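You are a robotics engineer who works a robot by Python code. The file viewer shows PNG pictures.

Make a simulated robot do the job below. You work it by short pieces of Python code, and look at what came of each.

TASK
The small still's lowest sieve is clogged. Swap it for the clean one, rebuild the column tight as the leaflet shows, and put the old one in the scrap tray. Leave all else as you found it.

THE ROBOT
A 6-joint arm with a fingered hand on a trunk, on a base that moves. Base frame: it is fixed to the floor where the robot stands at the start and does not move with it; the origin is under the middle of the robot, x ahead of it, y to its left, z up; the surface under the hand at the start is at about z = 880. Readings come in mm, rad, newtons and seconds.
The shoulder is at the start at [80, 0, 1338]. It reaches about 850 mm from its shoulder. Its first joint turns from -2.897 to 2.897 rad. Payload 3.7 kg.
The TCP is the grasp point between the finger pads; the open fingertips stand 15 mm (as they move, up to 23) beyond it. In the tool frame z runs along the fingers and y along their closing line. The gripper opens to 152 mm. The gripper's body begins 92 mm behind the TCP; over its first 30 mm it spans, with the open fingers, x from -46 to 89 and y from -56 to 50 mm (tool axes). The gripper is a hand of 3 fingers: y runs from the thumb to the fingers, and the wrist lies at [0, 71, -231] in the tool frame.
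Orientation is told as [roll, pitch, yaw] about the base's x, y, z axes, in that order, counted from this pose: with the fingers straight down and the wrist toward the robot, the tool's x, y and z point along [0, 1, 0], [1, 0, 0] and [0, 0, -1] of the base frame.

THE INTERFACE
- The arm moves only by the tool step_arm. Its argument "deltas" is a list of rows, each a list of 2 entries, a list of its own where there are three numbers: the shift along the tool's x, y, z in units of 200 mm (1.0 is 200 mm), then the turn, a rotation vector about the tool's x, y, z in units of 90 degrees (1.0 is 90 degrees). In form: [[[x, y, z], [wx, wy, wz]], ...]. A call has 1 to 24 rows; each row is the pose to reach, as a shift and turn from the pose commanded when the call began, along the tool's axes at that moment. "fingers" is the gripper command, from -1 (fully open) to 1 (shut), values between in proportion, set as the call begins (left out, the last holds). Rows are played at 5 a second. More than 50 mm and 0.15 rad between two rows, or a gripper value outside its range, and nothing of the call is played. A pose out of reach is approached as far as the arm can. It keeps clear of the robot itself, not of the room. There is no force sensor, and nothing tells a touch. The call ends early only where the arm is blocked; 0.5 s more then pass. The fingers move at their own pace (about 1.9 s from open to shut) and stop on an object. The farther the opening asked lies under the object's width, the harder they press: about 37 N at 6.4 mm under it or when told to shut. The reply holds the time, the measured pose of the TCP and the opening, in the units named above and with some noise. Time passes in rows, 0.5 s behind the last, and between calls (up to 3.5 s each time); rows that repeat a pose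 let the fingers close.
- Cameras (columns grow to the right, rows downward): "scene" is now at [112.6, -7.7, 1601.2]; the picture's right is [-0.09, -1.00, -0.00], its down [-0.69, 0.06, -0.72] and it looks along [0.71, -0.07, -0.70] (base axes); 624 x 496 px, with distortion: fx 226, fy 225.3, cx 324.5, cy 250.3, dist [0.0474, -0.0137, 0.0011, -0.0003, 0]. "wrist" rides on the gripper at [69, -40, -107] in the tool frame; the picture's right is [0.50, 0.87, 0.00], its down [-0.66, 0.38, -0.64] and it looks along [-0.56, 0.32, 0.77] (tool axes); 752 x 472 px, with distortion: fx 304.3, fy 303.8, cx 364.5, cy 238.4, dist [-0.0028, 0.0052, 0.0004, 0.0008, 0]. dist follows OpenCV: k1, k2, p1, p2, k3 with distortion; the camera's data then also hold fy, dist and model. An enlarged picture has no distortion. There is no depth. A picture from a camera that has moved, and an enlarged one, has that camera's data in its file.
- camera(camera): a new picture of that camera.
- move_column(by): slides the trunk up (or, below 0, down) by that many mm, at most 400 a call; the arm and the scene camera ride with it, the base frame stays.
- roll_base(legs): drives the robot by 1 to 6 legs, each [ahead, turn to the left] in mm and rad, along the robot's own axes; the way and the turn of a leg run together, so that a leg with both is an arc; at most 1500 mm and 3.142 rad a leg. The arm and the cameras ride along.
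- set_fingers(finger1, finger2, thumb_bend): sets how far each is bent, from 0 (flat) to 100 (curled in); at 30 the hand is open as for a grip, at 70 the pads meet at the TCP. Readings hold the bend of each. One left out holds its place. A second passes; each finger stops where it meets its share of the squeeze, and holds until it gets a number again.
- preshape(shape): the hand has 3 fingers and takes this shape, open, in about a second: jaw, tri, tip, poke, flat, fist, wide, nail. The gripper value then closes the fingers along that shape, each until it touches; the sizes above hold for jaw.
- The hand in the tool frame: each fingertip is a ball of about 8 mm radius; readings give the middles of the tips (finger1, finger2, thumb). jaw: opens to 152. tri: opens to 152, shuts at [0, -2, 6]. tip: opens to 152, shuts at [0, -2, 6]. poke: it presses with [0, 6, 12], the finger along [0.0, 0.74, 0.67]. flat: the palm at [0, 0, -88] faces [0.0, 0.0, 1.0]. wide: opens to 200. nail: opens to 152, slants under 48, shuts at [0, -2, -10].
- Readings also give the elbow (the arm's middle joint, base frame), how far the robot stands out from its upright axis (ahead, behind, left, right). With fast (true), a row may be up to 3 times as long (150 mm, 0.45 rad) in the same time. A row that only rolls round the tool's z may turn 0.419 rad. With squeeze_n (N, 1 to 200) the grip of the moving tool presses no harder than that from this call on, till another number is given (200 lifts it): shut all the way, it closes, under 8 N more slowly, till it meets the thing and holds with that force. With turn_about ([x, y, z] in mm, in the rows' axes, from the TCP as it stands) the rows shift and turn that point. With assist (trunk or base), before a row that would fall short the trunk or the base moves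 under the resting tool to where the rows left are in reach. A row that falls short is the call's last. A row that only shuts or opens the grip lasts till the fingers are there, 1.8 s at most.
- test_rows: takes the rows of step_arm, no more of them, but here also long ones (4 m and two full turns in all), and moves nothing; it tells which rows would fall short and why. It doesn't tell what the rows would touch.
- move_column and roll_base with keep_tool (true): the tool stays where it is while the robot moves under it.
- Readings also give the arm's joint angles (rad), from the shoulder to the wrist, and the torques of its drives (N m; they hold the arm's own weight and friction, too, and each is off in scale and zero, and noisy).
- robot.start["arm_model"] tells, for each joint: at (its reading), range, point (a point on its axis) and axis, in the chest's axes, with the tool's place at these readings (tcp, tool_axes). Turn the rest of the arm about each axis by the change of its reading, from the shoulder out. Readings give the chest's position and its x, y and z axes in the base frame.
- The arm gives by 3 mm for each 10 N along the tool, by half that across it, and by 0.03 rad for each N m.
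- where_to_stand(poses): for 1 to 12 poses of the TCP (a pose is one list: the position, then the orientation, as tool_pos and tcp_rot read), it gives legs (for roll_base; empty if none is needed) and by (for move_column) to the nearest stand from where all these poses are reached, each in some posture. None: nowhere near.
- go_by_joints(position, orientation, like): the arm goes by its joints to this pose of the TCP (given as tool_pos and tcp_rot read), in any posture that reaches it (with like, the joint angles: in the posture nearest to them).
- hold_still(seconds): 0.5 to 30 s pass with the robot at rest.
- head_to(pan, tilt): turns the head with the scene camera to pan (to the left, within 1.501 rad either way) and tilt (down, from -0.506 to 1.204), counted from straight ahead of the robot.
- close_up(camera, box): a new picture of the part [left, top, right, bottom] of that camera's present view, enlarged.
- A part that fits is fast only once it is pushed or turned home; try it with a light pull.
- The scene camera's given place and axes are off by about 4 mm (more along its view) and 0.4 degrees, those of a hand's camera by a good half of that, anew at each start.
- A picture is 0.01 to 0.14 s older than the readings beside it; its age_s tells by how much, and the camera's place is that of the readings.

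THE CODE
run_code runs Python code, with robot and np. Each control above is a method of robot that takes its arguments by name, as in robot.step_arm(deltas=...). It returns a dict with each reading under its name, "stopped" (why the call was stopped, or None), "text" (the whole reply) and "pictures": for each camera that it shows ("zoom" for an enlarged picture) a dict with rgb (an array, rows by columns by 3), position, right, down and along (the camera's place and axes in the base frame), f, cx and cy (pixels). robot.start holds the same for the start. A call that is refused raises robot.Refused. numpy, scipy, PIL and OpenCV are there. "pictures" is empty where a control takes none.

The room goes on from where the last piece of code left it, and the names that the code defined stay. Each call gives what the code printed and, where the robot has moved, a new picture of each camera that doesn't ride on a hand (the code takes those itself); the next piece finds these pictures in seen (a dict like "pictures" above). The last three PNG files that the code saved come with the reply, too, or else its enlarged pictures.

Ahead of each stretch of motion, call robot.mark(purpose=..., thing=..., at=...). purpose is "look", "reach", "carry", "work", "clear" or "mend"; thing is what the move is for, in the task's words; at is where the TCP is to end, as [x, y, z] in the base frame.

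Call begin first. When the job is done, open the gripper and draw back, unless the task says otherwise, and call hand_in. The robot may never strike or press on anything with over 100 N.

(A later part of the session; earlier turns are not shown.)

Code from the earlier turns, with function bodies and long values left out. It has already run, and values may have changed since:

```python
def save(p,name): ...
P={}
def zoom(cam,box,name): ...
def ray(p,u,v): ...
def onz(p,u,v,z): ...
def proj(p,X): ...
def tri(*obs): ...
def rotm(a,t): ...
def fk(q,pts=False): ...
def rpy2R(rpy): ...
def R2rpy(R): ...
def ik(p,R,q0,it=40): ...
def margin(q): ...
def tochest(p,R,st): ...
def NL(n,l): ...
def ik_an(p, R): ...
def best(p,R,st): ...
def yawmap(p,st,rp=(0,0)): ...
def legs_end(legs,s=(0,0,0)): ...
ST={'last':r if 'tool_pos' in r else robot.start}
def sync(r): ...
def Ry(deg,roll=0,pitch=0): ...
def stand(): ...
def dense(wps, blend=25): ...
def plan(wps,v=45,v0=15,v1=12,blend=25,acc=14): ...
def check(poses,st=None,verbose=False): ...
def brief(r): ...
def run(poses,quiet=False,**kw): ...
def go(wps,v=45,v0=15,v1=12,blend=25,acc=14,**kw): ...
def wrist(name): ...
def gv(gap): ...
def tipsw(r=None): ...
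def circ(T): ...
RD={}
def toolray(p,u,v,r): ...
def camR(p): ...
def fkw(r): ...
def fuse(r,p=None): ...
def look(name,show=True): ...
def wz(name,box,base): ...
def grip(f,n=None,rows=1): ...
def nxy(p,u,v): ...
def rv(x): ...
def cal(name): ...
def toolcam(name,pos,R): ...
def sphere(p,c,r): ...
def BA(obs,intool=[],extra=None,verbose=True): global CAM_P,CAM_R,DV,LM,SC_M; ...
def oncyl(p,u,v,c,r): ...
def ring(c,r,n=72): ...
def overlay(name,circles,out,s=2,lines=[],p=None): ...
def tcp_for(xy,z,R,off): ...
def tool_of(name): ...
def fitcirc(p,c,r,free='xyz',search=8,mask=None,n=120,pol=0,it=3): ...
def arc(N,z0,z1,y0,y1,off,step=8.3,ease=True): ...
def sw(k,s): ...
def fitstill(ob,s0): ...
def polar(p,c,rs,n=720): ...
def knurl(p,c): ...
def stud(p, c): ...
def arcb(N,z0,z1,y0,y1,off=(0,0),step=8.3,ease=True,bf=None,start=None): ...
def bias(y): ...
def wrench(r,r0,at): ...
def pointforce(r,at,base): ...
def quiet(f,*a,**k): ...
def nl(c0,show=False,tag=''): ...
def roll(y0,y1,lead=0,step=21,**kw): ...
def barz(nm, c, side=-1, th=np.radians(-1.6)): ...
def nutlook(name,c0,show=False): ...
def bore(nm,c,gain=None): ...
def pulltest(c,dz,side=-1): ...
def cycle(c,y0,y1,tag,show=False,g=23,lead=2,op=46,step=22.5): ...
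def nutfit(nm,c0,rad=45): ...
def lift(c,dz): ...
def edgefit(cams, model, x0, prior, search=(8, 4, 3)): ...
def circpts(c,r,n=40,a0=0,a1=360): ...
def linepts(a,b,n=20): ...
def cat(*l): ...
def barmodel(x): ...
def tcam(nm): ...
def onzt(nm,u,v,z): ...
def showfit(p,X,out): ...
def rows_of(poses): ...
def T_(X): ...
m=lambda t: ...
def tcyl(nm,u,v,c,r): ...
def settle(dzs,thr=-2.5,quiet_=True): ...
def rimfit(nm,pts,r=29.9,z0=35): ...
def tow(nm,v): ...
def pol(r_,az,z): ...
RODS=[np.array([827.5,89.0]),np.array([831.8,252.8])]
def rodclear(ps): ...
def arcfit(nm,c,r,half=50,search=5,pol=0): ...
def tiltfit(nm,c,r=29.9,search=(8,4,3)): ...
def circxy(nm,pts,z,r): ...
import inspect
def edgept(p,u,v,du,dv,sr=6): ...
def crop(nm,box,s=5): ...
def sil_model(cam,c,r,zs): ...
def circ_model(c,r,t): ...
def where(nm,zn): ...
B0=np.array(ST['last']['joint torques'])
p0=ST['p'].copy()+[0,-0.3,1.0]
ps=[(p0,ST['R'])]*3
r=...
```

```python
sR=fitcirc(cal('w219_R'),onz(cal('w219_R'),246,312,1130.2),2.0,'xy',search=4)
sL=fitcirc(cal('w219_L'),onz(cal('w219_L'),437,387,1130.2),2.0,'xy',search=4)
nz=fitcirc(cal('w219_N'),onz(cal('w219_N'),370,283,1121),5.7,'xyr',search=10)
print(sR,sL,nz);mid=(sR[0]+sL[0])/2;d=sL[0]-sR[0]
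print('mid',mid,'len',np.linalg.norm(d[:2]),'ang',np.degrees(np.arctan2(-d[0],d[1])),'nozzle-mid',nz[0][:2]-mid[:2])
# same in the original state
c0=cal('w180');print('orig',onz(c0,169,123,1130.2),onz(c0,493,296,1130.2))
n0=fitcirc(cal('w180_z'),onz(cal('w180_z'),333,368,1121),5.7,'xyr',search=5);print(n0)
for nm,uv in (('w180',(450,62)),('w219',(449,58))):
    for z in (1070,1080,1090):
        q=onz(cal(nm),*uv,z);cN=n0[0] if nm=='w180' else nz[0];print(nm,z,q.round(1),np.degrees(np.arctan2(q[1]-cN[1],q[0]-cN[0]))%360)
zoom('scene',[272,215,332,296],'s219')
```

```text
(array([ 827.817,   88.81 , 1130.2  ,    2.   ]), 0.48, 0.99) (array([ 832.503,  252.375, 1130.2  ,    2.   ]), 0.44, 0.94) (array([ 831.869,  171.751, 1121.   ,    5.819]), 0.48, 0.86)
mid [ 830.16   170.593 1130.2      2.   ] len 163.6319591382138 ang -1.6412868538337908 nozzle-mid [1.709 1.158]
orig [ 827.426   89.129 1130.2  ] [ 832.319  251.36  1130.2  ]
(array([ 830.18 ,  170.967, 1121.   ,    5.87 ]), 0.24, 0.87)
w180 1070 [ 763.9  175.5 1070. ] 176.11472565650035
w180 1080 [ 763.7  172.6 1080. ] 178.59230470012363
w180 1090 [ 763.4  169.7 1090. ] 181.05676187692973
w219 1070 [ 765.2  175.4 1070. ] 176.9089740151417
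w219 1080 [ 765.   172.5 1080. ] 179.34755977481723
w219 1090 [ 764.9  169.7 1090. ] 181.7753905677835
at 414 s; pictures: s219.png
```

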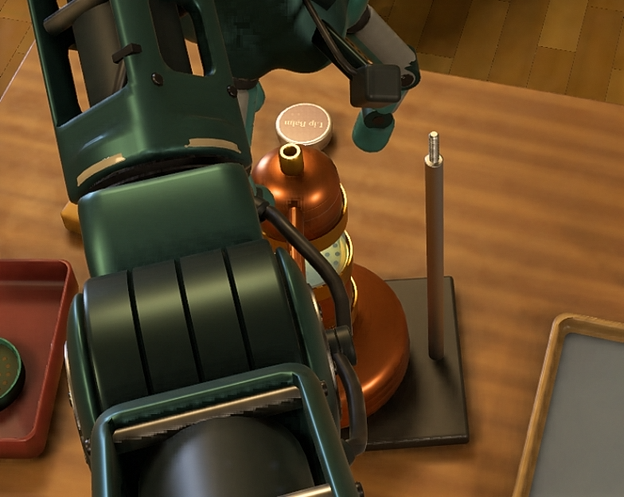

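```python
for nm in ('w173','w174','w175','w176','w177','w178','w179'):
    r=RD[nm];print(nm,P[nm]['tp'].round(1),P[nm]['cmd'][0].round(1),round(np.degrees(R2rpy(P[nm]['tR']))[2],1),r['bend'],r['fingertips'],r['joint angles'])
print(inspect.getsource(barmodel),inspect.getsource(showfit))
save(P['w178'],'a.png');save(P['w179'],'b.png');save(P['w176'],'c.png')
```

```text
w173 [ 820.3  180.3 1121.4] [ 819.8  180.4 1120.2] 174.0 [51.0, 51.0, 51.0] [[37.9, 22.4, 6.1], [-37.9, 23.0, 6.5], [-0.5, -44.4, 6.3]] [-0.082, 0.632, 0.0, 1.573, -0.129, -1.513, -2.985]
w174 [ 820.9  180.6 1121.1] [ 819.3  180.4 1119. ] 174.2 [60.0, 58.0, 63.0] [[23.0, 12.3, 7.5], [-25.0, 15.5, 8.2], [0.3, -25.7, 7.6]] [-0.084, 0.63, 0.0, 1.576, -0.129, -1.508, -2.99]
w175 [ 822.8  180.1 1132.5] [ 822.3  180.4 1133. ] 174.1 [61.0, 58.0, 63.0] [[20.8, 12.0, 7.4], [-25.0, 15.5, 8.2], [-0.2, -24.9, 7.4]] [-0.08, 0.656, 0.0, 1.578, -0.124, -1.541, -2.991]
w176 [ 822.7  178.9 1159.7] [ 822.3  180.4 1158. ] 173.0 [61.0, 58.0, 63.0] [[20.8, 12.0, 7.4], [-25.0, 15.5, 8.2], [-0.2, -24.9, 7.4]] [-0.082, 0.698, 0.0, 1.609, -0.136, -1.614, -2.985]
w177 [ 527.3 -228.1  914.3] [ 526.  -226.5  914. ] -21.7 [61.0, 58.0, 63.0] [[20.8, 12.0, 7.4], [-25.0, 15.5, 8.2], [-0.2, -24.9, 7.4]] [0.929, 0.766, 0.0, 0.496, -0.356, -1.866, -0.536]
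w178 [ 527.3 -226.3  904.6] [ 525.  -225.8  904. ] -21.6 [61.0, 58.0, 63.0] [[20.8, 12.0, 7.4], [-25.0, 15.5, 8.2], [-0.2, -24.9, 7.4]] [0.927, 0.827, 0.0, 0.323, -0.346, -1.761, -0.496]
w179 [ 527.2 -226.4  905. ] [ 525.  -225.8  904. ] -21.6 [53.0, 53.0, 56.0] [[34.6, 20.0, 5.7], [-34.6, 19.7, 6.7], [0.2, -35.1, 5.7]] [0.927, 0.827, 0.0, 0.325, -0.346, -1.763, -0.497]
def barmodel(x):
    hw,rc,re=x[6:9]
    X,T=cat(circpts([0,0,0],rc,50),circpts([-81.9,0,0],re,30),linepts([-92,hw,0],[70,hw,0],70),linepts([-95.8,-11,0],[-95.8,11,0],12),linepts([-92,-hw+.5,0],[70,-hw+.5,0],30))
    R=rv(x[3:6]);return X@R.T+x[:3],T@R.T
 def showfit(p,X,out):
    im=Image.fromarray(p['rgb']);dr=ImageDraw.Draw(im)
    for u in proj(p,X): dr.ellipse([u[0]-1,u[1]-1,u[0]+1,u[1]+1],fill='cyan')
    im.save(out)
at 414 s; pictures: a.png, b.png, c.png
```

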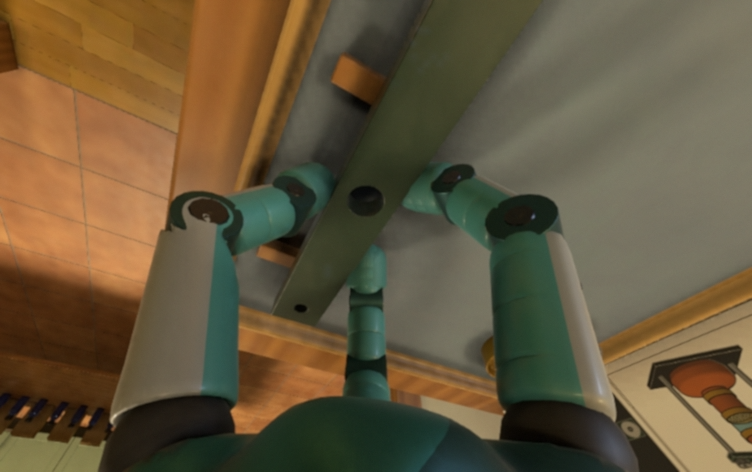

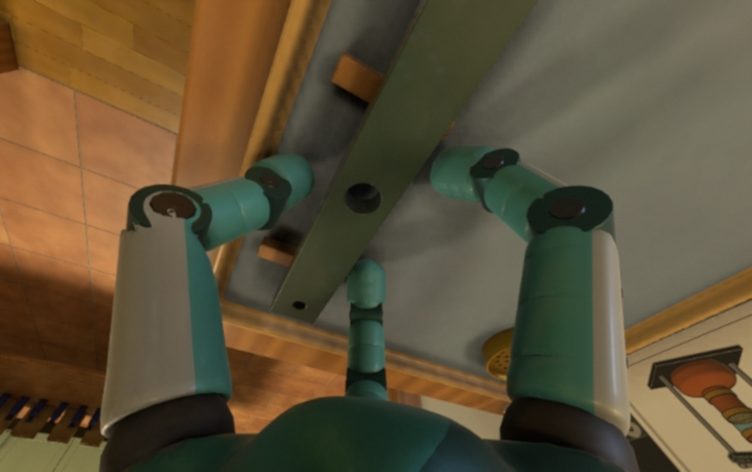

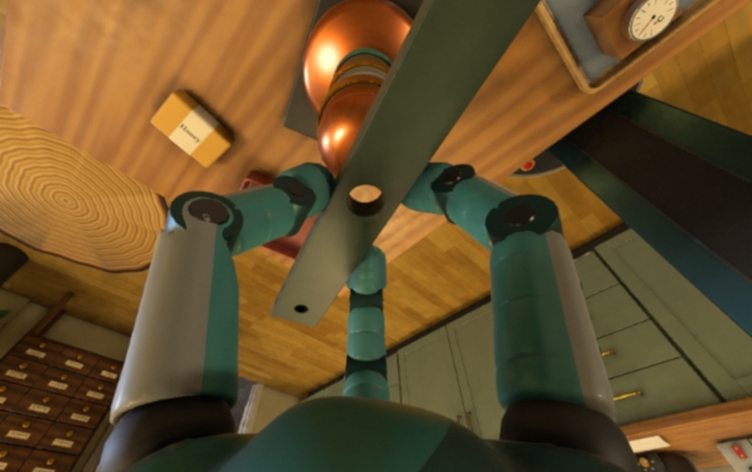

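```python
for y in (175,180,185,190,195):
    for z in (1119,1155):
        best=max(ps_ for ps_ in np.arange(170,180,0.1) if check([(np.array([822.3,y,z]),Ry(ps_))])>=0.012)
        print(y,z,round(best,1),end=' | ')
    print()
print([j['range'] for j in robot.start['arm_model']['joints']] if 'joints' in robot.start['arm_model'] else robot.start['arm_model'])
x0=np.array([9.2,-7.5,3.2,0,0,np.radians(-2.9),14.08,7.84,3.84])
pr=np.array([3,3,2,.05,.05,.05,.001,.001,.001])
for b in ('w179','w176'):
    x=edgefit([tcam(b+'_z'),tcam(b+'_y')],barmodel,x0 if b=='w179' else x0+[-1,2,0.8,0,0,0,0,0,0],pr);print(b,x[0][:3].round(2),np.degrees(x[0][3:6]).round(2),x[1:],tow(b,x[0]))
```

```text
175 1119 173.7 | 175 1155 172.9 | 
180 1119 174.3 | 180 1155 173.5 | 
185 1119 174.8 | 185 1155 174.0 | 
190 1119 175.3 | 190 1155 174.5 | 
195 1119 175.9 | 195 1155 175.1 | 
{'at': [0.61924, 1.3535, 0.0, 0.03997, -0.41539, -1.96123, -0.66619], 'range': [[-2.86234, 2.86234], [-1.15192, 2.16421], [0.0, 0.0], [0.03491, 2.56563], [-2.86234, 2.86234], [-2.00713, 0.95993], [-3.00197, 3.00197]], 'point': [[79.9, 0.2, 98.3], [79.9, 0.2, 0.1], [161.4, -57.9, -22.0], [357.5, -197.7, -39.3], [419.6, -241.9, -88.6], [562.2, -343.6, -119.9], [517.2, -343.6, -173.5]], 'axis': [[0.0, -0.0001, -1.0], [-0.5805, -0.8143, 0.0001], [0.0, 0.0, 0.0], [-0.5805, -0.8143, 0.0001], [0.8015, -0.5714, -0.1763], [-0.4732, -0.7863, 0.3973], [-0.6432, 0.0002, -0.7657]], 'slides': [False, False, False, False, False, False, False], 'tcp': [491.4, -343.6, -350.5], 'tool_axes': [[0.0, 1.0, 0.0003], [1.0, 0.0, -0.0006], [-0.0006, 0.0003, -1.0]]}
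w179 [ 9.29 -7.57  2.98] [ 0.72  0.12 -2.95] (0.31, 0.91, 202) [ 523.608 -214.993  901.977]
w176 [ 9.03 -6.02  2.82] [ 1.94 -1.07 -2.93] (0.56, 0.82, 201) [ 827.59   169.163 1156.933]
at 414 s; pictures: none, as the robot has not moved
```

```python
tc=tcam('w179')
zr=905-891.5
for nme,pts in (('restA',[(341,54),(333,82),(368,104),(387,77),(455,122),(447,138)]),('restB',[(262,243),(258,256),(289,267),(298,250)])):
    print(nme,[onz(tc,u,v,zr)[:2].round(1) for u,v in pts])
print('rim',[onz(tc,u,v,905-889)[:2].round(1) for u,v in [(318,0),(280,85),(250,150),(215,290)]])
save(P['w179_z'],'a.png');zoom('scene',[380,315,460,360],'s_bar')
```

```text
restA [array([ 50.4, -39.6]), array([ 41.2, -38.1]), array([ 41. , -23.4]), array([ 52.3, -22.2]), array([52.2,  9.3]), array([45.7, 10.7])]
restB [array([-46.8, -36.3]), array([-57. , -35.3]), array([-56.5, -17.6]), array([-41.9, -18.1])]
rim [array([ 59.6, -52.7]), array([ 29.8, -54.6]), array([ -0.8, -57. ]), array([-101.5,  -49.4])]
at 414 s; pictures: a.png, s_bar.png
```

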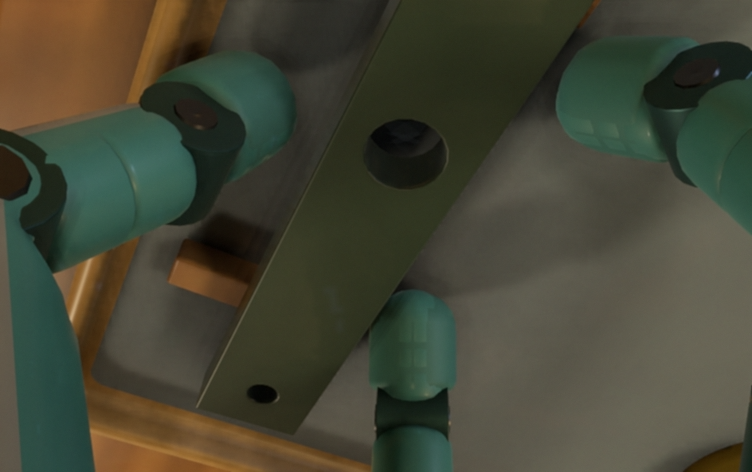

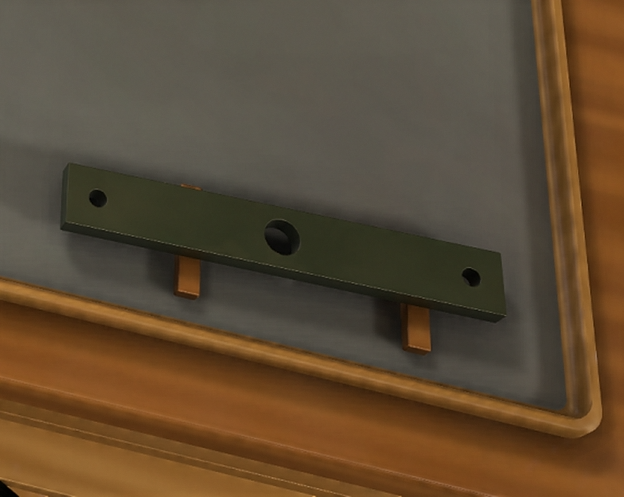

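```python
def onx(p,u,v,x):
    o,d=ray(p,u,v);return o+d*(x-o[0])/d[0]
print('joint',onx(tc,268,179,9).round(1),'outline',[onx(tc,u,v,0).round(1) for u,v in [(248,170),(258,161),(275,155),(295,154),(308,162),(313,178),(309,196)]])
psi=-23.4;Rb=Ry(psi)
BARC=np.array([523.6,-215.0]);pg=tcp_for(BARC,904,Rb,(11.5,-7.0))-[2.2,-0.6,0];print(pg)
wps=[((829.8,172,1160),Ry(96)),((765,125,1162),Ry(100)),((660,-50,1085),Ry(92)),((535,-205,952),Ry(22)),((pg[0]-1,pg[1]+1,926),Ry(psi+1)),((pg[0],pg[1],919),Rb)]
ps=plan(wps,v=46,v0=12,v1=6,blend=25)
print(len(ps),check(ps),rodclear(ps))
for p_,R_ in ps: print(p_.round(0),round(np.degrees(R2rpy(R_))[2],1),check([(p_,R_)]),rodclear([(p_,R_)]))
```

```text
joint [  9.  -44.8 -13.1] outline [array([  0. , -53.2,   0.3]), array([  0. , -51.9,   9.5]), array([  0. , -47.2,  20.3]), array([  0. , -39.6,  29.7]), array([  0. , -32.7,  28.4]), array([  0. , -28.3,  16.7]), array([  0. , -27.9,   1.8])]
[ 523.257 -227.734  904.   ]
25 -0.061 23.9
[ 830.  172. 1144.] 93.7 0.044 24.3
[ 822.  166. 1160.] 96.5 0.014 24.1
[ 791.  144. 1161.] 98.4 -0.037 23.9
[ 759.  114. 1157.] 99.5 -0.061 50.2
[ 737.   78. 1141.] 97.9 -0.044 42.9
[ 715.   42. 1125.] 96.2 -0.011 54.8
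[ 693.    6. 1109.] 94.5 0.034 79.1
[ 672.  -31. 1094.] 92.9 0.091 115.5
[ 654.  -58. 1078.] 88.4 0.124 148.2
[ 640.  -75. 1063.] 80.5 0.118 173.8
[ 626.  -93. 1048.] 72.7 0.112 200.9
[ 612. -110. 1033.] 64.9 0.107 217.4
[ 598. -127. 1019.] 57.1 0.101 228.2
[ 584. -145. 1004.] 49.2 0.098 242.2
[ 570. -162.  989.] 41.4 0.097 259.0
[ 556. -179.  974.] 33.6 0.1 278.7
[ 542. -197.  959.] 25.7 0.109 300.7
[ 534. -207.  950.] 17.9 0.095 316.1
[ 532. -211.  945.] 10.1 0.062 324.9
[ 529. -215.  940.] 2.2 0.037 334.7
[ 527. -219.  936.] -5.6 0.022 345.4
[ 525. -222.  931.] -13.4 0.022 352.8
[ 523. -225.  928.] -19.2 0.032 356.3
[ 523. -227.  924.] -22.6 0.054 358.6
[ 523. -228.  919.] -23.4 0.099 358.8
at 414 s; pictures: none, as the robot has not moved
```

```python
for psA,psB in ((96,104),(100,110),(102,114)):
    wps=[((826,171,1148),Ry(psA)),((775,140,1142),Ry(psB)),((715,50,1095),Ry(psB-6)),((640,-75,1045),Ry(78)),((535,-205,950),Ry(22)),((pg[0],pg[1]+1,924),Ry(psi+1)),((pg[0],pg[1],919),Rb)]
    ps=plan(wps,v=47,v0=12,v1=6,blend=25)
    print(len(ps),check(ps),rodclear(ps))
wps=[((826,171,1148),Ry(98)),((775,140,1142),Ry(107)),((715,50,1095),Ry(101)),((640,-75,1045),Ry(78)),((535,-205,950),Ry(22)),((pg[0],pg[1]+1,924),Ry(psi+1)),((pg[0],pg[1],919),Rb)]
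ps=plan(wps,v=47,v0=10,v1=6,blend=25)
for p_,R_ in ps:
    T=p_+np.array(ST['last']['fingertips'])@R_.T
    print(p_.round(0),round(np.degrees(R2rpy(R_))[2],1),check([(p_,R_)]),rodclear([(p_,R_)]),np.linalg.norm(T[:,:2]-[831.8,171.7],axis=1).round(0))
```

```text
24 0.013 17.8
24 0.032 13.8
25 0.032 16.8
[ 829.  172. 1137.] 93.7 0.055 23.6 [46. 41. 43.]
[ 824.  169. 1145.] 97.7 0.053 21.9 [50. 36. 45.]
[ 796.  153. 1144.] 103.3 0.034 15.0 [78. 12. 66.]
[ 764.  124. 1134.] 105.9 0.032 36.3 [116.  41. 105.]
[ 741.   89. 1115.] 103.6 0.048 47.1 [150.  79. 148.]
[ 718.   54. 1097.] 101.3 0.078 45.6 [186. 121. 191.]
[ 695.   17. 1082.] 95.0 0.088 69.6 [222. 164. 237.]
[ 673.  -20. 1067.] 88.2 0.103 108.1 [258. 209. 284.]
[ 651.  -57. 1052.] 81.4 0.128 152.0 [294. 255. 329.]
[ 632.  -84. 1038.] 74.0 0.137 189.2 [321. 291. 365.]
[ 618. -103. 1025.] 66.0 0.128 205.8 [339. 319. 390.]
[ 603. -121. 1011.] 58.1 0.119 218.5 [357. 348. 414.]
[ 588. -140.  998.] 50.2 0.112 234.2 [375. 377. 438.]
[ 573. -158.  984.] 42.2 0.109 252.8 [393. 406. 462.]
[ 558. -176.  971.] 34.3 0.109 274.1 [412. 435. 484.]
[ 543. -195.  957.] 26.4 0.115 297.8 [432. 465. 506.]
[ 534. -207.  948.] 18.5 0.104 315.2 [443. 486. 518.]
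[ 532. -211.  943.] 10.5 0.07 324.0 [445. 496. 519.]
[ 530. -215.  939.] 2.6 0.045 333.8 [448. 506. 519.]
[ 528. -218.  934.] -5.3 0.032 344.6 [451. 516. 519.]
[ 526. -222.  929.] -13.3 0.033 352.2 [456. 525. 518.]
[ 524. -225.  926.] -19.0 0.045 355.5 [460. 532. 518.]
[ 523. -227.  923.] -22.4 0.062 357.9 [462. 535. 517.]
[ 523. -228.  919.] -23.4 0.099 358.8 [463. 537. 517.]
at 414 s; pictures: none, as the robot has not moved
```

```python
wps=[((826,172,1149),Ry(98)),((772,156,1140),Ry(108)),((713,55,1092),Ry(101)),((640,-75,1045),Ry(78)),((535,-205,950),Ry(22)),((pg[0],pg[1]+0.5,926),Ry(psi+1.5)),((pg[0],pg[1],922.5),Rb)]
ps=plan(wps,v=47,v0=10,v1=6,blend=25)
print(len(ps),check(ps),rodclear(ps))
assert check(ps)>0.015 and rodclear(ps)>10
robot.mark(purpose='reach',thing='bar',at=[float(pg[0]),float(pg[1]),904])
r=run(ps,fingers=gv(66))
look('w220');wz('w220_z',[260,130,440,340],'w220');wz('w220_y',[330,0,560,170],'w220')
def barfit(b,x0):
    x=edgefit([tcam(b+'_z'),tcam(b+'_y')],barmodel,np.r_[x0[:3],0,0,np.radians(x0[3]),14.08,7.84,3.84],pr,search=(12,6,3));print(b,'bar in tool',x[0][:3].round(2),np.degrees(x[0][3:6]).round(2),x[1:],'world',tow(b,x[0]).round(1));return x[0]
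v=P['w220']['tR'].T@(np.r_[BARC,902]-P['w220']['tp']);print(v)
xb=barfit('w220',np.r_[v,-4.4])
```

```text
24 0.024 23.6
t 419.1 stopped None pos [526.0, -229.2, 925.6] rot [ -0.29  -0.11 -23.09] gap 65.9 bend [53.0, 53.0, 53.0] 
  tips [[35.0, 20.4, 5.6], [-35.2, 20.7, 5.9], [-0.6, -41.0, 5.6]] 
  q [0.935, 0.737, 0.0, 0.607, -0.356, -1.946, -0.55] tq [1.36, 16.32, 1.07, 4.51, -0.31, -0.44, 0.33] chest [209.4, 145.3, 1478.9]
w220 fused [ 526.254 -229.636  925.573] cmd [ 523.257 -227.734  922.5  ] dev [ 2.997 -1.901  3.073] spread [0.271 0.805 0.27 ] rot dev [-0.307  0.013  0.334] 
   tip circle (array([ 525.978, -229.755,  919.874]), 40.784386083986234) in tool (array([-0.189, -0.218,  5.7  ]), 40.7841510632505)
[12.544 -8.221 23.495]
w220 bar in tool [13.34 -8.4  21.92] [ 2.25  0.7  -4.57] (0.42, 0.92, 208) world [ 523.8 -214.2  903.6]
at 419 s; pictures: scene, w220.png, w220_z.png, w220_y.png
```

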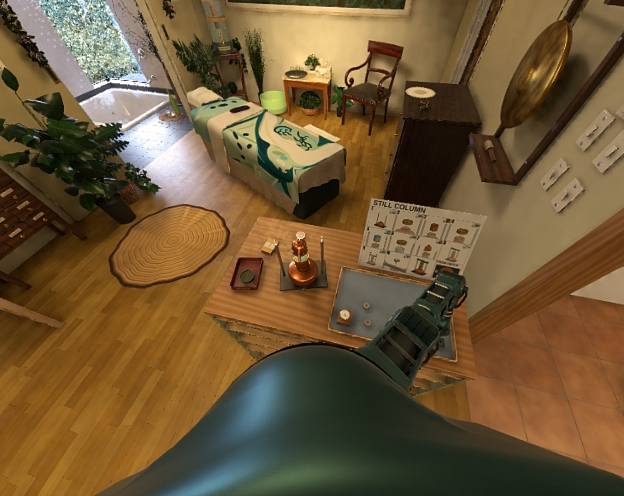

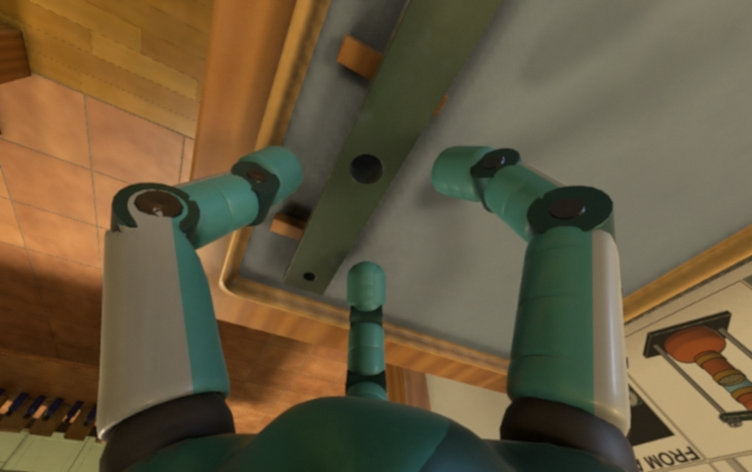

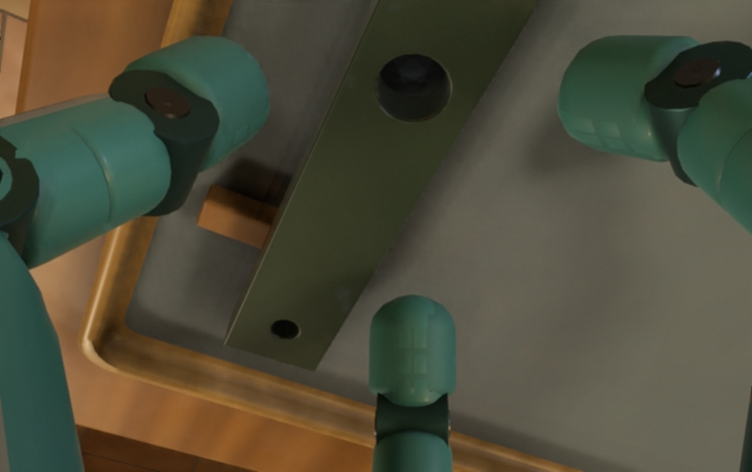

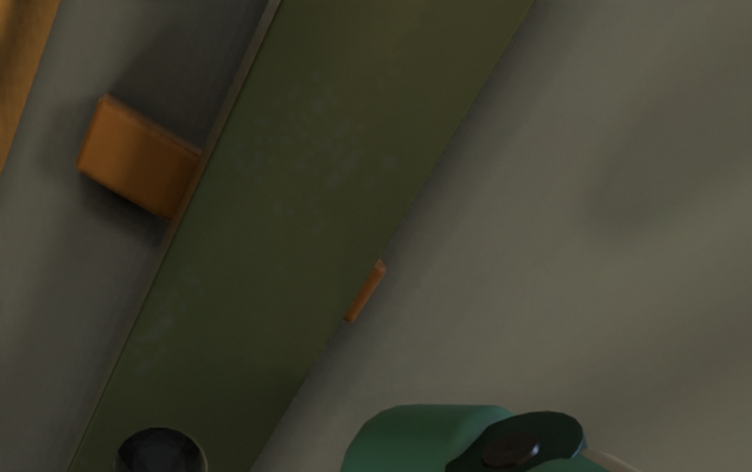

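```python
p0=ST['p'].copy();q=np.array([p0[0]-0.5,p0[1]+2.0,903.2])
r=run([(np.r_[q[:2],917],ST['R']),(np.r_[q[:2],908],ST['R']),(q,ST['R'])],squeeze_n=20)
look('w221',False);wz('w221_z',[260,130,440,340],'w221');wz('w221_y',[330,0,560,170],'w221')
xb=barfit('w221',np.r_[11.5,-7,3,-4.5])
if abs(xb[1]+7)<2.2 and abs(xb[2]-3)<1.8:
    r=robot.set_fingers(finger1=63.9,finger2=61.8,thumb_bend=63);ST['last']=r;brief(r)
    look('w222');wz('w222_z',[260,130,440,340],'w222');wz('w222_y',[330,0,560,170],'w222')
    xb=barfit('w222',np.r_[xb[:3],-4.5])
```

```text
t 420.8 stopped None pos [525.5, -227.4, 904.4] rot [ -0.34  -0.23 -23.38] gap 65.9 bend [53.0, 53.0, 53.0] 
  tips [[35.0, 20.4, 5.6], [-35.2, 20.7, 5.9], [-0.6, -41.0, 5.6]] 
  q [0.934, 0.852, 0.0, 0.264, -0.328, -1.731, -0.463] tq [0.98, 16.99, 1.07, 4.21, -0.23, -0.46, 0.39] chest [208.9, 145.5, 1480.7]
w221 fused [ 525.451 -226.836  904.733] cmd [ 522.757 -225.734  903.2  ] dev [ 2.694 -1.101  1.533] spread [0.061 0.579 0.238] rot dev [-0.385 -0.124 -0.02 ] 
   tip circle (array([ 525.188, -226.961,  899.035]), 40.78433464276068) in tool (array([-0.189, -0.218,  5.7  ]), 40.7841510632505)
w221 bar in tool [10.79 -7.04  2.06] [ 1.64  0.39 -4.86] (0.4, 0.93, 197) world [ 523.3 -214.2  902.6]
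t 422.0 stopped None pos [525.1, -227.1, 904.6] rot [ -0.17  -0.34 -23.38] gap 29.5 bend [60.0, 58.0, 63.0] 
  tips [[23.2, 12.4, 8.0], [-25.8, 15.3, 7.5], [0.5, -24.0, 7.0]] 
  q [0.935, 0.857, 0.0, 0.255, -0.328, -1.728, -0.463] tq [0.93, 16.9, 1.53, 4.09, -0.22, -0.16, 0.38] chest [208.5, 145.9, 1480.7]
w222 fused [ 525.047 -226.656  905.161] cmd [ 522.757 -225.734  903.2  ] dev [ 2.29  -0.922  1.961] spread [0.105 0.389 0.459] rot dev [-0.304 -0.209 -0.023] 
   tip circle (array([ 526.873, -229.604,  897.671]), 26.92060508632493) in tool (array([-1.953,  2.808,  7.5  ]), 26.920260189140055)
w222 bar in tool [10.4  -5.88  2.46] [ 1.59  0.21 -1.67] (0.46, 0.91, 197) world [ 523.8 -214.8  902.6]
at 422 s; pictures: scene, w222.png, w222_z.png, w222_y.png
```

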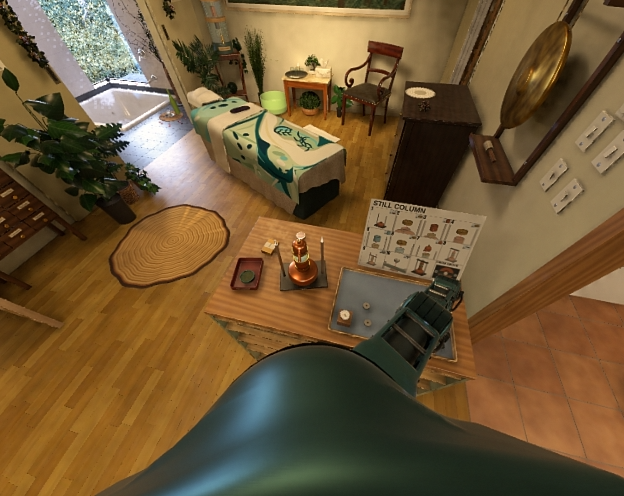

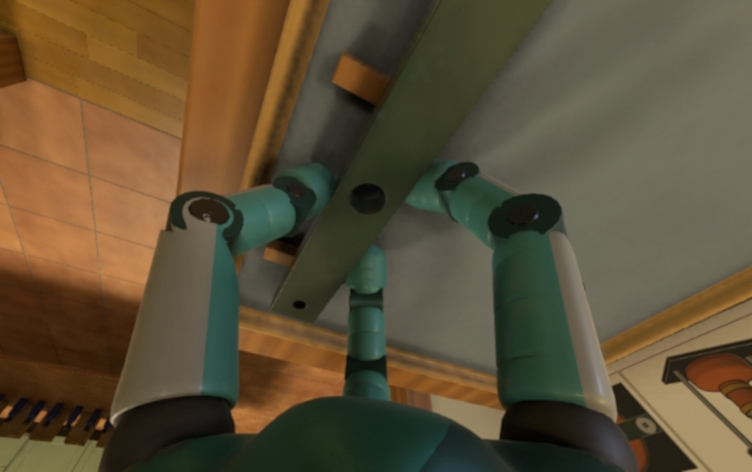

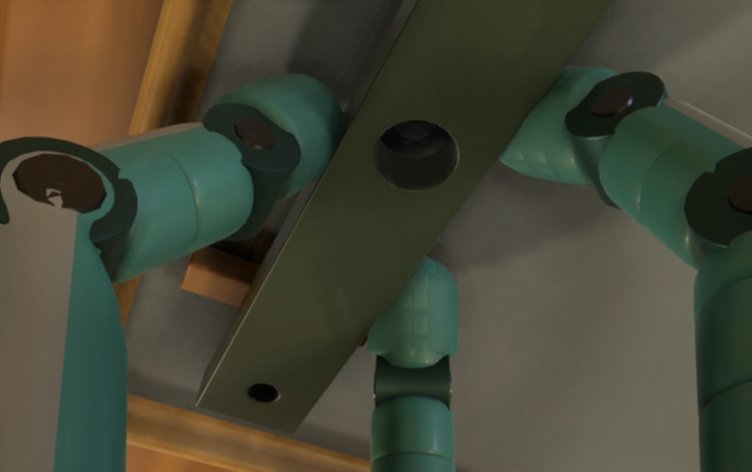

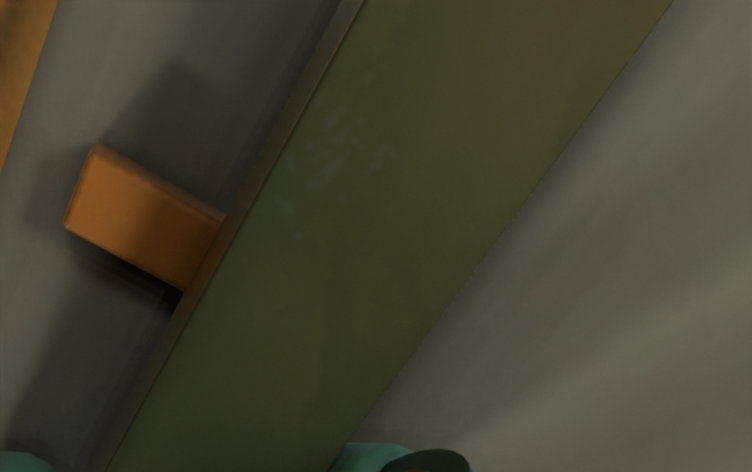

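```python
r=robot.set_fingers(finger1=64,finger2=57.7);ST['last']=r;brief(r)
def barlook(nm,x0,show=False):
    look(nm,show);wz(nm+'_z',[260,130,440,340],nm);wz(nm+'_y',[330,0,560,170],nm);return barfit(nm,x0)
xb=barlook('w223',np.r_[9.5,-6,2.5,-3.3],True)
```

```text
t 422.9 stopped None pos [525.2, -227.6, 904.3] rot [ -0.11  -0.23 -23.55] gap 28.9 bend [60.0, 55.0, 63.0] 
  tips [[23.2, 12.4, 8.0], [-31.9, 18.9, 5.3], [0.1, -24.1, 7.8]] 
  q [0.935, 0.857, 0.0, 0.255, -0.328, -1.726, -0.463] tq [0.63, 17.06, 1.24, 3.93, -0.22, -0.66, 0.37] chest [208.9, 145.4, 1480.7]
w223 fused [ 525.27  -227.175  904.781] cmd [ 522.757 -225.734  903.2  ] dev [ 2.513 -1.441  1.581] spread [0.085 0.35  0.418] rot dev [-0.279 -0.198 -0.096] 
   tip circle (array([ 527.71 , -234.36 ,  897.769]), 29.71205607680228) in tool (array([-5.599,  5.066,  7.033]), 29.71768264726528)
w223 bar in tool [10.87 -5.4   1.07] [ 2.39  0.51 -4.58] (0.49, 0.89, 196) world [ 524.7 -215.1  903.7]
at 423 s; pictures: scene, w223.png, w223_z.png, w223_y.png
```

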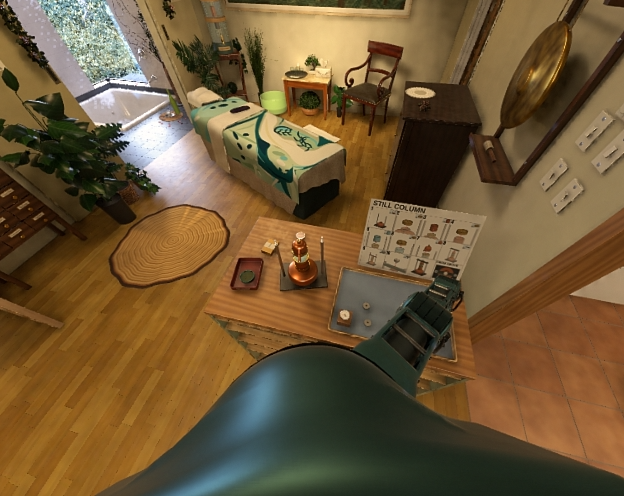

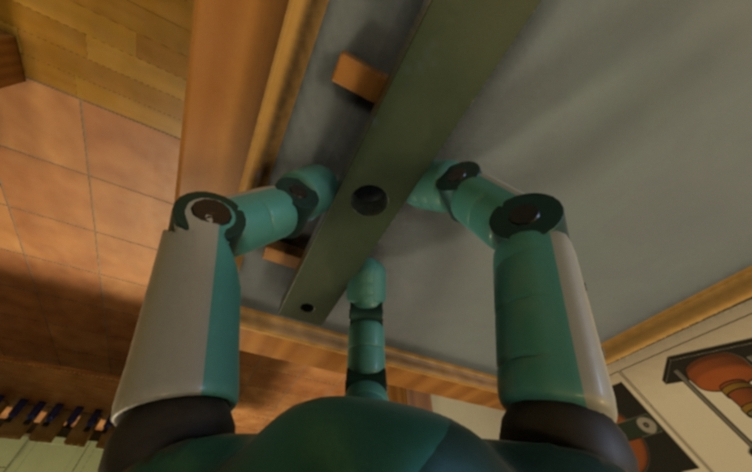

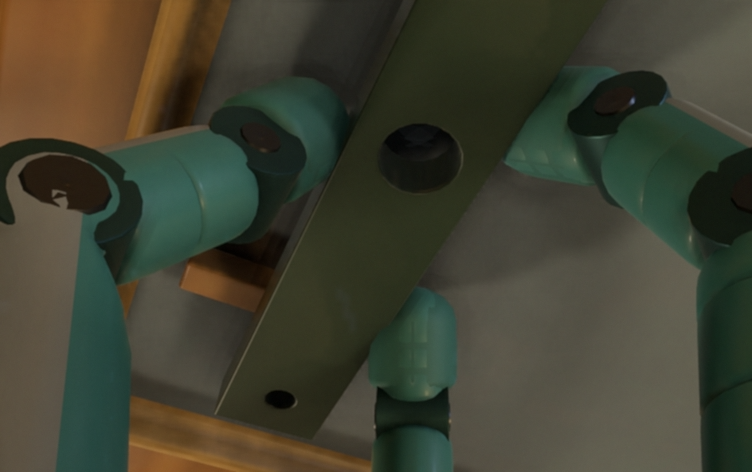

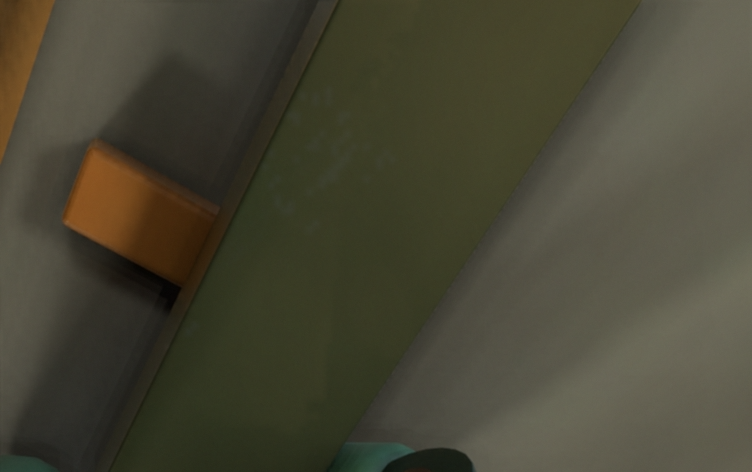

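```python
robot.mark(purpose='carry',thing='bar',at=[823,182,1120])
p0=ST['p'].copy()
r=run([(p0+[0,0,4],ST['R']),(p0+[0,0,11],ST['R']),(p0+[0.5,0.5,17],Ry(-22))])
xb=barlook('w224',np.r_[10.8,-5.4,1.5,-4.5],True)
```

```text
t 423.9 stopped None pos [525.7, -225.7, 921.5] rot [ -0.23  -0.23 -21.89] gap 28.8 bend [60.0, 55.0, 63.0] 
  tips [[22.7, 13.9, 8.0], [-31.9, 18.9, 5.3], [0.1, -24.1, 7.8]] 
  q [0.93, 0.726, 0.0, 0.609, -0.361, -1.93, -0.56] tq [1.12, 17.11, 1.3, 4.19, -0.38, -0.54, 0.38] chest [209.1, 145.5, 1480.2]
w224 fused [ 525.902 -226.279  921.996] cmd [ 523.257 -225.234  920.2  ] dev [ 2.645 -1.044  1.796] spread [0.146 0.544 0.408] rot dev [-0.336 -0.146  0.088] 
   tip circle (array([ 528.487, -233.427,  914.989]), 29.688305402592054) in tool (array([-5.641,  5.035,  7.033]), 29.69497520562971)
w224 bar in tool [11.22 -5.38  1.31] [ 2.65 -0.23 -4.57] (0.29, 0.9, 198) world [ 525.1 -213.9  920.6]
at 424 s; pictures: scene, w224.png, w224_z.png, w224_y.png
```

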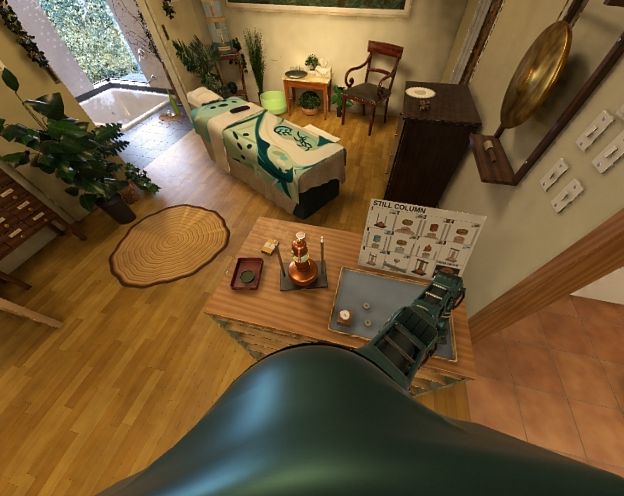

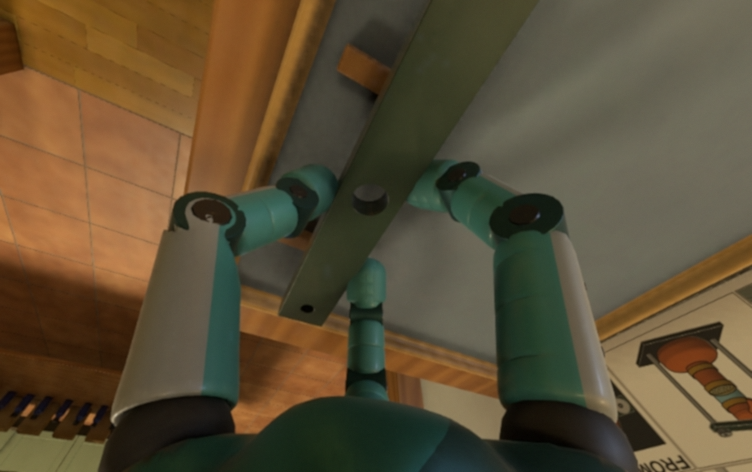

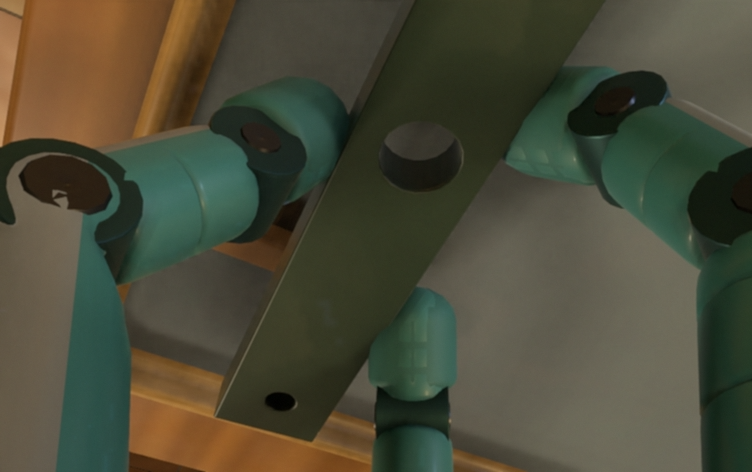

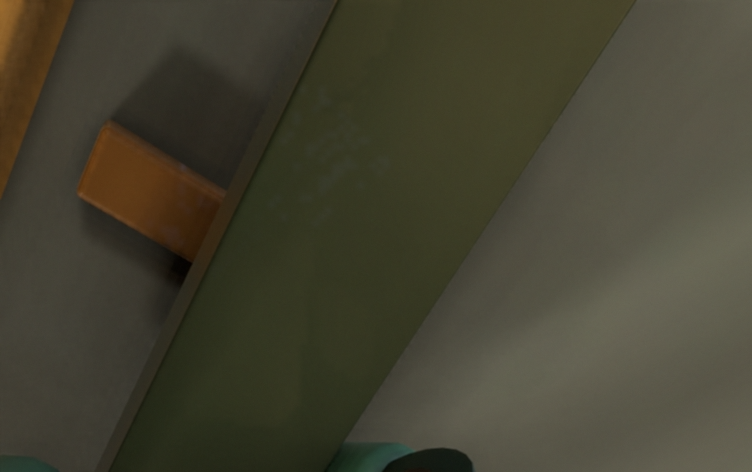

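```python
MID=np.array([830.0,170.8]);psb=88.36+90-4.57;print(psb)
Rb=Ry(psb-0.1);ph=tcp_for(MID+[0.5,0.3],1152,Rb,xb[:2]);print(ph)
def barclear(ps,xb):
    w=[]
    pts=np.array([[x,y,z] for x in np.linspace(-96,96,25) for y in (-14,14) for z in (0,10.3)])@rv(np.r_[0,0,xb[5]]).T+xb[:3]
    for p_,R_ in ps:
        X=p_+pts@R_.T;d=[]
        for c_,r_,zt_ in ((RODS[0],5.4,1130.2),(RODS[1],5.4,1130.2),((831,171.5),7,1121),((831,171.5),30,1105),((780,172),20,1095),((615.7,27),30,935)):
            d.append(np.hypot(np.maximum(0,np.linalg.norm(X[:,:2]-c_,axis=1)-r_),np.maximum(0,X[:,2]-zt_)).min())
        w.append(d+[X[:,0].max()])
    return np.array(w).round(0)
wps=[((526,-222,929),Ry(-12)),((536,-210,948),Ry(24)),((610,-90,1030),Ry(90)),((715,105,1146),Ry(152)),((785,172,1156),Ry(169)),((ph[0]-0.5,ph[1]+0.5,1150),Rb)]
ps=plan(wps,v=40,v0=10,v1=6,blend=30,acc=9);print(len(ps),check(ps),rodclear(ps))
for (p_,R_),w in zip(ps,barclear(ps,xb)): print(p_.round(0),round(np.degrees(R2rpy(R_))[2],1),check([(p_,R_)]),w)
```

```text
173.79000000000002
[ 826.382  182.844 1152.   ]
33 0.018 23.7
[ 524. -225.  922.] -20.3 0.071 [335. 458. 392. 369. 347. 130. 562.]
[ 525. -224.  925.] -17.1 0.057 [337. 458. 393. 370. 348. 129. 557.]
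[ 526. -222.  928.] -12.3 0.046 [340. 459. 396. 373. 349. 128. 550.]
[ 528. -220.  932.] -6.1 0.046 [346. 462. 400. 377. 352. 129. 540.]
[ 530. -218.  936.] 0.7 0.059 [353. 467. 406. 383. 357. 132. 547.]
[ 531. -216.  939.] 7.5 0.081 [361. 473. 413. 390. 363. 137. 558.]
[ 533. -213.  943.] 14.2 0.109 [370. 480. 421. 398. 371. 143. 570.]
[ 535. -211.  947.] 21.0 0.142 [380. 488. 429. 406. 379. 151. 580.]
[ 540. -203.  953.] 27.8 0.161 [384. 490. 433. 410. 382. 153. 594.]
[ 548. -191.  961.] 34.6 0.17 [379. 489. 432. 409. 380. 152. 608.]
[ 555. -179.  970.] 41.3 0.183 [367. 487. 427. 404. 378. 152. 623.]
[ 563. -166.  978.] 48.1 0.198 [348. 481. 415. 392. 371. 149. 636.]
[ 571. -154.  986.] 54.9 0.215 [325. 468. 396. 373. 358. 145. 648.]
[ 578. -142.  995.] 61.6 0.233 [301. 448. 372. 349. 339. 138. 659.]
[ 586. -129. 1003.] 68.4 0.251 [277. 424. 348. 325. 316. 131. 669.]
[ 593. -117. 1012.] 75.2 0.268 [254. 400. 324. 301. 292. 124. 678.]
[ 601. -105. 1020.] 82.0 0.284 [231. 377. 301. 278. 268. 118. 686.]
[ 609.  -91. 1029.] 88.7 0.296 [208. 352. 277. 254. 244. 114. 694.]
[ 619.  -73. 1040.] 95.5 0.29 [182. 323. 249. 226. 214. 111. 706.]
[ 631.  -51. 1053.] 102.3 0.275 [154. 292. 218. 195. 183. 114. 717.]
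[ 642.  -30. 1066.] 109.1 0.26 [130. 261. 189. 166. 152. 121. 727.]
[ 654.   -9. 1078.] 115.8 0.243 [110. 232. 162. 139. 122. 132. 736.]
[ 665.   13. 1091.] 122.6 0.227 [ 88. 205. 138. 115.  94. 144. 744.]
[ 677.   34. 1104.] 129.4 0.21 [ 72. 178. 116.  93.  68. 157. 750.]
[ 688.   55. 1116.] 136.1 0.194 [ 69. 154.  91.  68.  46. 170. 756.]
[ 700.   76. 1129.] 142.9 0.179 [ 77. 130.  71.  50.  30. 182. 761.]
[ 712.   98. 1141.] 149.7 0.164 [ 84. 104.  59.  43.  35. 195. 765.]
[ 733.  123. 1149.] 156.5 0.124 [ 76.  73.  53.  42.  42. 207. 778.]
[ 761.  149. 1153.] 163.2 0.09 [ 55.  39.  43.  39.  46. 223. 797.]
[ 785.  169. 1155.] 168.8 0.054 [ 30.  18.  30.  38.  48. 241. 813.]
[ 806.  178. 1153.] 171.4 0.037 [ 12.  11.  20.  36.  46. 255. 831.]
[ 820.  182. 1151.] 173.0 0.024 [  9.  10.  18.  34.  45. 263. 842.]
[ 826.  183. 1150.] 173.7 0.018 [ 12.  11.  18.  33.  46. 267. 847.]
at 424 s; pictures: none, as the robot has not moved
```

```python
wps=[((527,-221,930),Ry(-10)),((540,-203,952),Ry(26)),((610,-90,1032),Ry(90)),((715,105,1148),Ry(152)),((785,172,1157),Ry(169)),((ph[0]-1.5,ph[1]+0.7,1150),Rb)]
ps=plan(wps,v=46,v0=14,v1=7,blend=30,acc=12);print(len(ps),check(ps),barclear(ps,xb)[:,:6].min(0))
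assert check(ps)>0.012
r=run(ps)
xb=barlook('w225',np.r_[11.2,-5.4,1.3,-4.5],True)
zoom('scene',[272,205,342,286],'s225')
```

```text
28 0.018 [  9.  10.  18.  33.  31. 113.]
t 430.4 stopped None pos [827.0, 184.8, 1151.9] rot [ -0.11   0.   173.89] gap 28.5 bend [61.0, 56.0, 63.0] 
  tips [[22.6, 13.1, 8.7], [-29.7, 16.6, 6.5], [0.2, -24.4, 8.4]] 
  q [-0.087, 0.696, 0.0, 1.574, -0.131, -1.581, -2.985] tq [0.94, 17.1, 0.77, 5.86, -0.15, 0.85, 0.37] chest [209.4, 145.8, 1480.2]
w225 fused [ 826.315  184.304 1151.873] cmd [ 824.882  183.544 1150.   ] dev [1.433 0.76  1.873] spread [0.501 0.357 0.246] rot dev [ 0.059 -0.029  0.136] 
   tip circle (array([ 823.079,  188.982, 1144.008]), 28.481012027139155) in tool (array([-4.295,  3.725,  7.867]), 28.48171587687325)
w225 bar in tool [ 9.76 -5.72  4.56] [-0.06 -0.44 -4.16] (0.41, 0.77, 201) world [ 831.   174.  1147.3]
at 430 s; pictures: scene, w225_z.png, w225_y.png, s225.png
```

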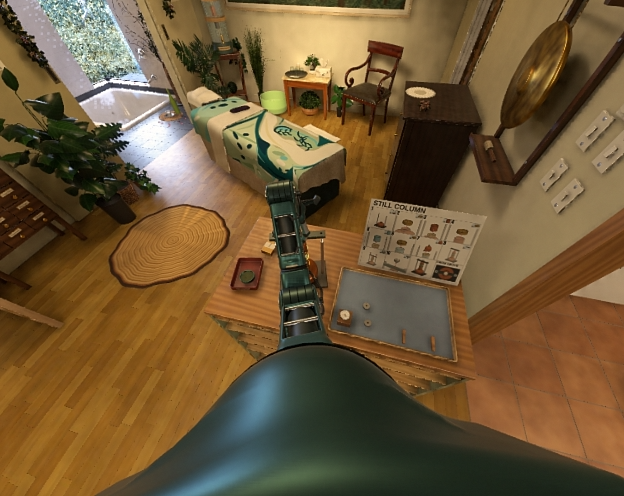

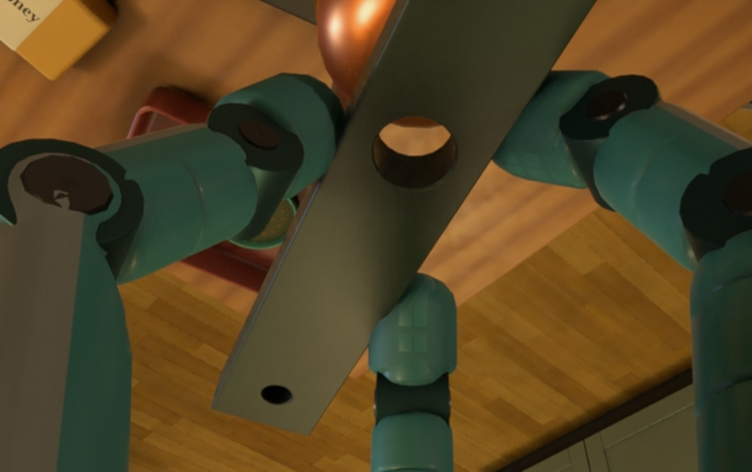

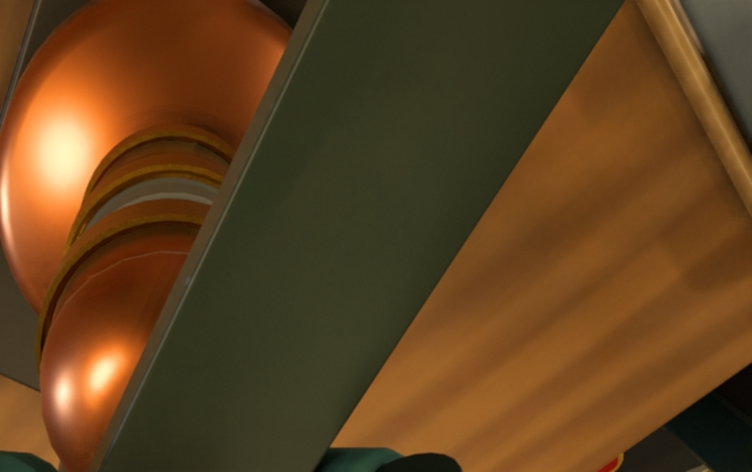

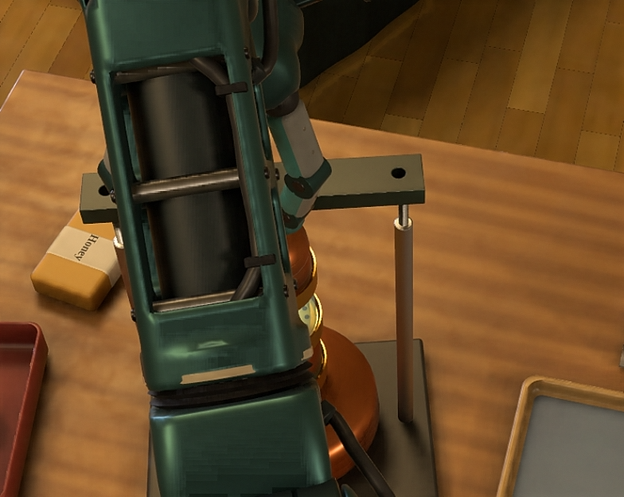

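```python
for z0 in (1.5,2.5,3.5):
    x=barfit('w225',np.r_[10.3,-5.9,z0,-4.2])
print(barfit('w224',np.r_[11.2,-5.4,2.5,-4.5]))
showfit(tcam('w225_z'),barmodel(x)[0],'a.png')
zoom('scene',[308,222,332,250],'s225r');zoom('scene',[274,222,298,250],'s225l');None
```

```text
w225 bar in tool [ 9.62 -5.71  4.55] [-0.04 -0.37 -4.18] (0.42, 0.8, 202) world [ 831.   174.1 1147.3]
w225 bar in tool [ 9.64 -5.72  4.55] [-0.1  -0.37 -4.17] (0.49, 0.79, 202) world [ 831.   174.1 1147.3]
w225 bar in tool [ 9.62 -5.71  4.55] [-0.07 -0.35 -4.18] (0.48, 0.82, 202) world [ 831.   174.1 1147.3]
w224 bar in tool [11.31 -5.43  1.16] [ 2.97 -0.19 -4.59] (0.43, 0.89, 199) world [ 525.1 -213.8  920.8]
[11.309 -5.428  1.156  0.052 -0.003 -0.08  14.08   7.84   3.84 ]
at 430 s; pictures: a.png, s225r.png, s225l.png
```

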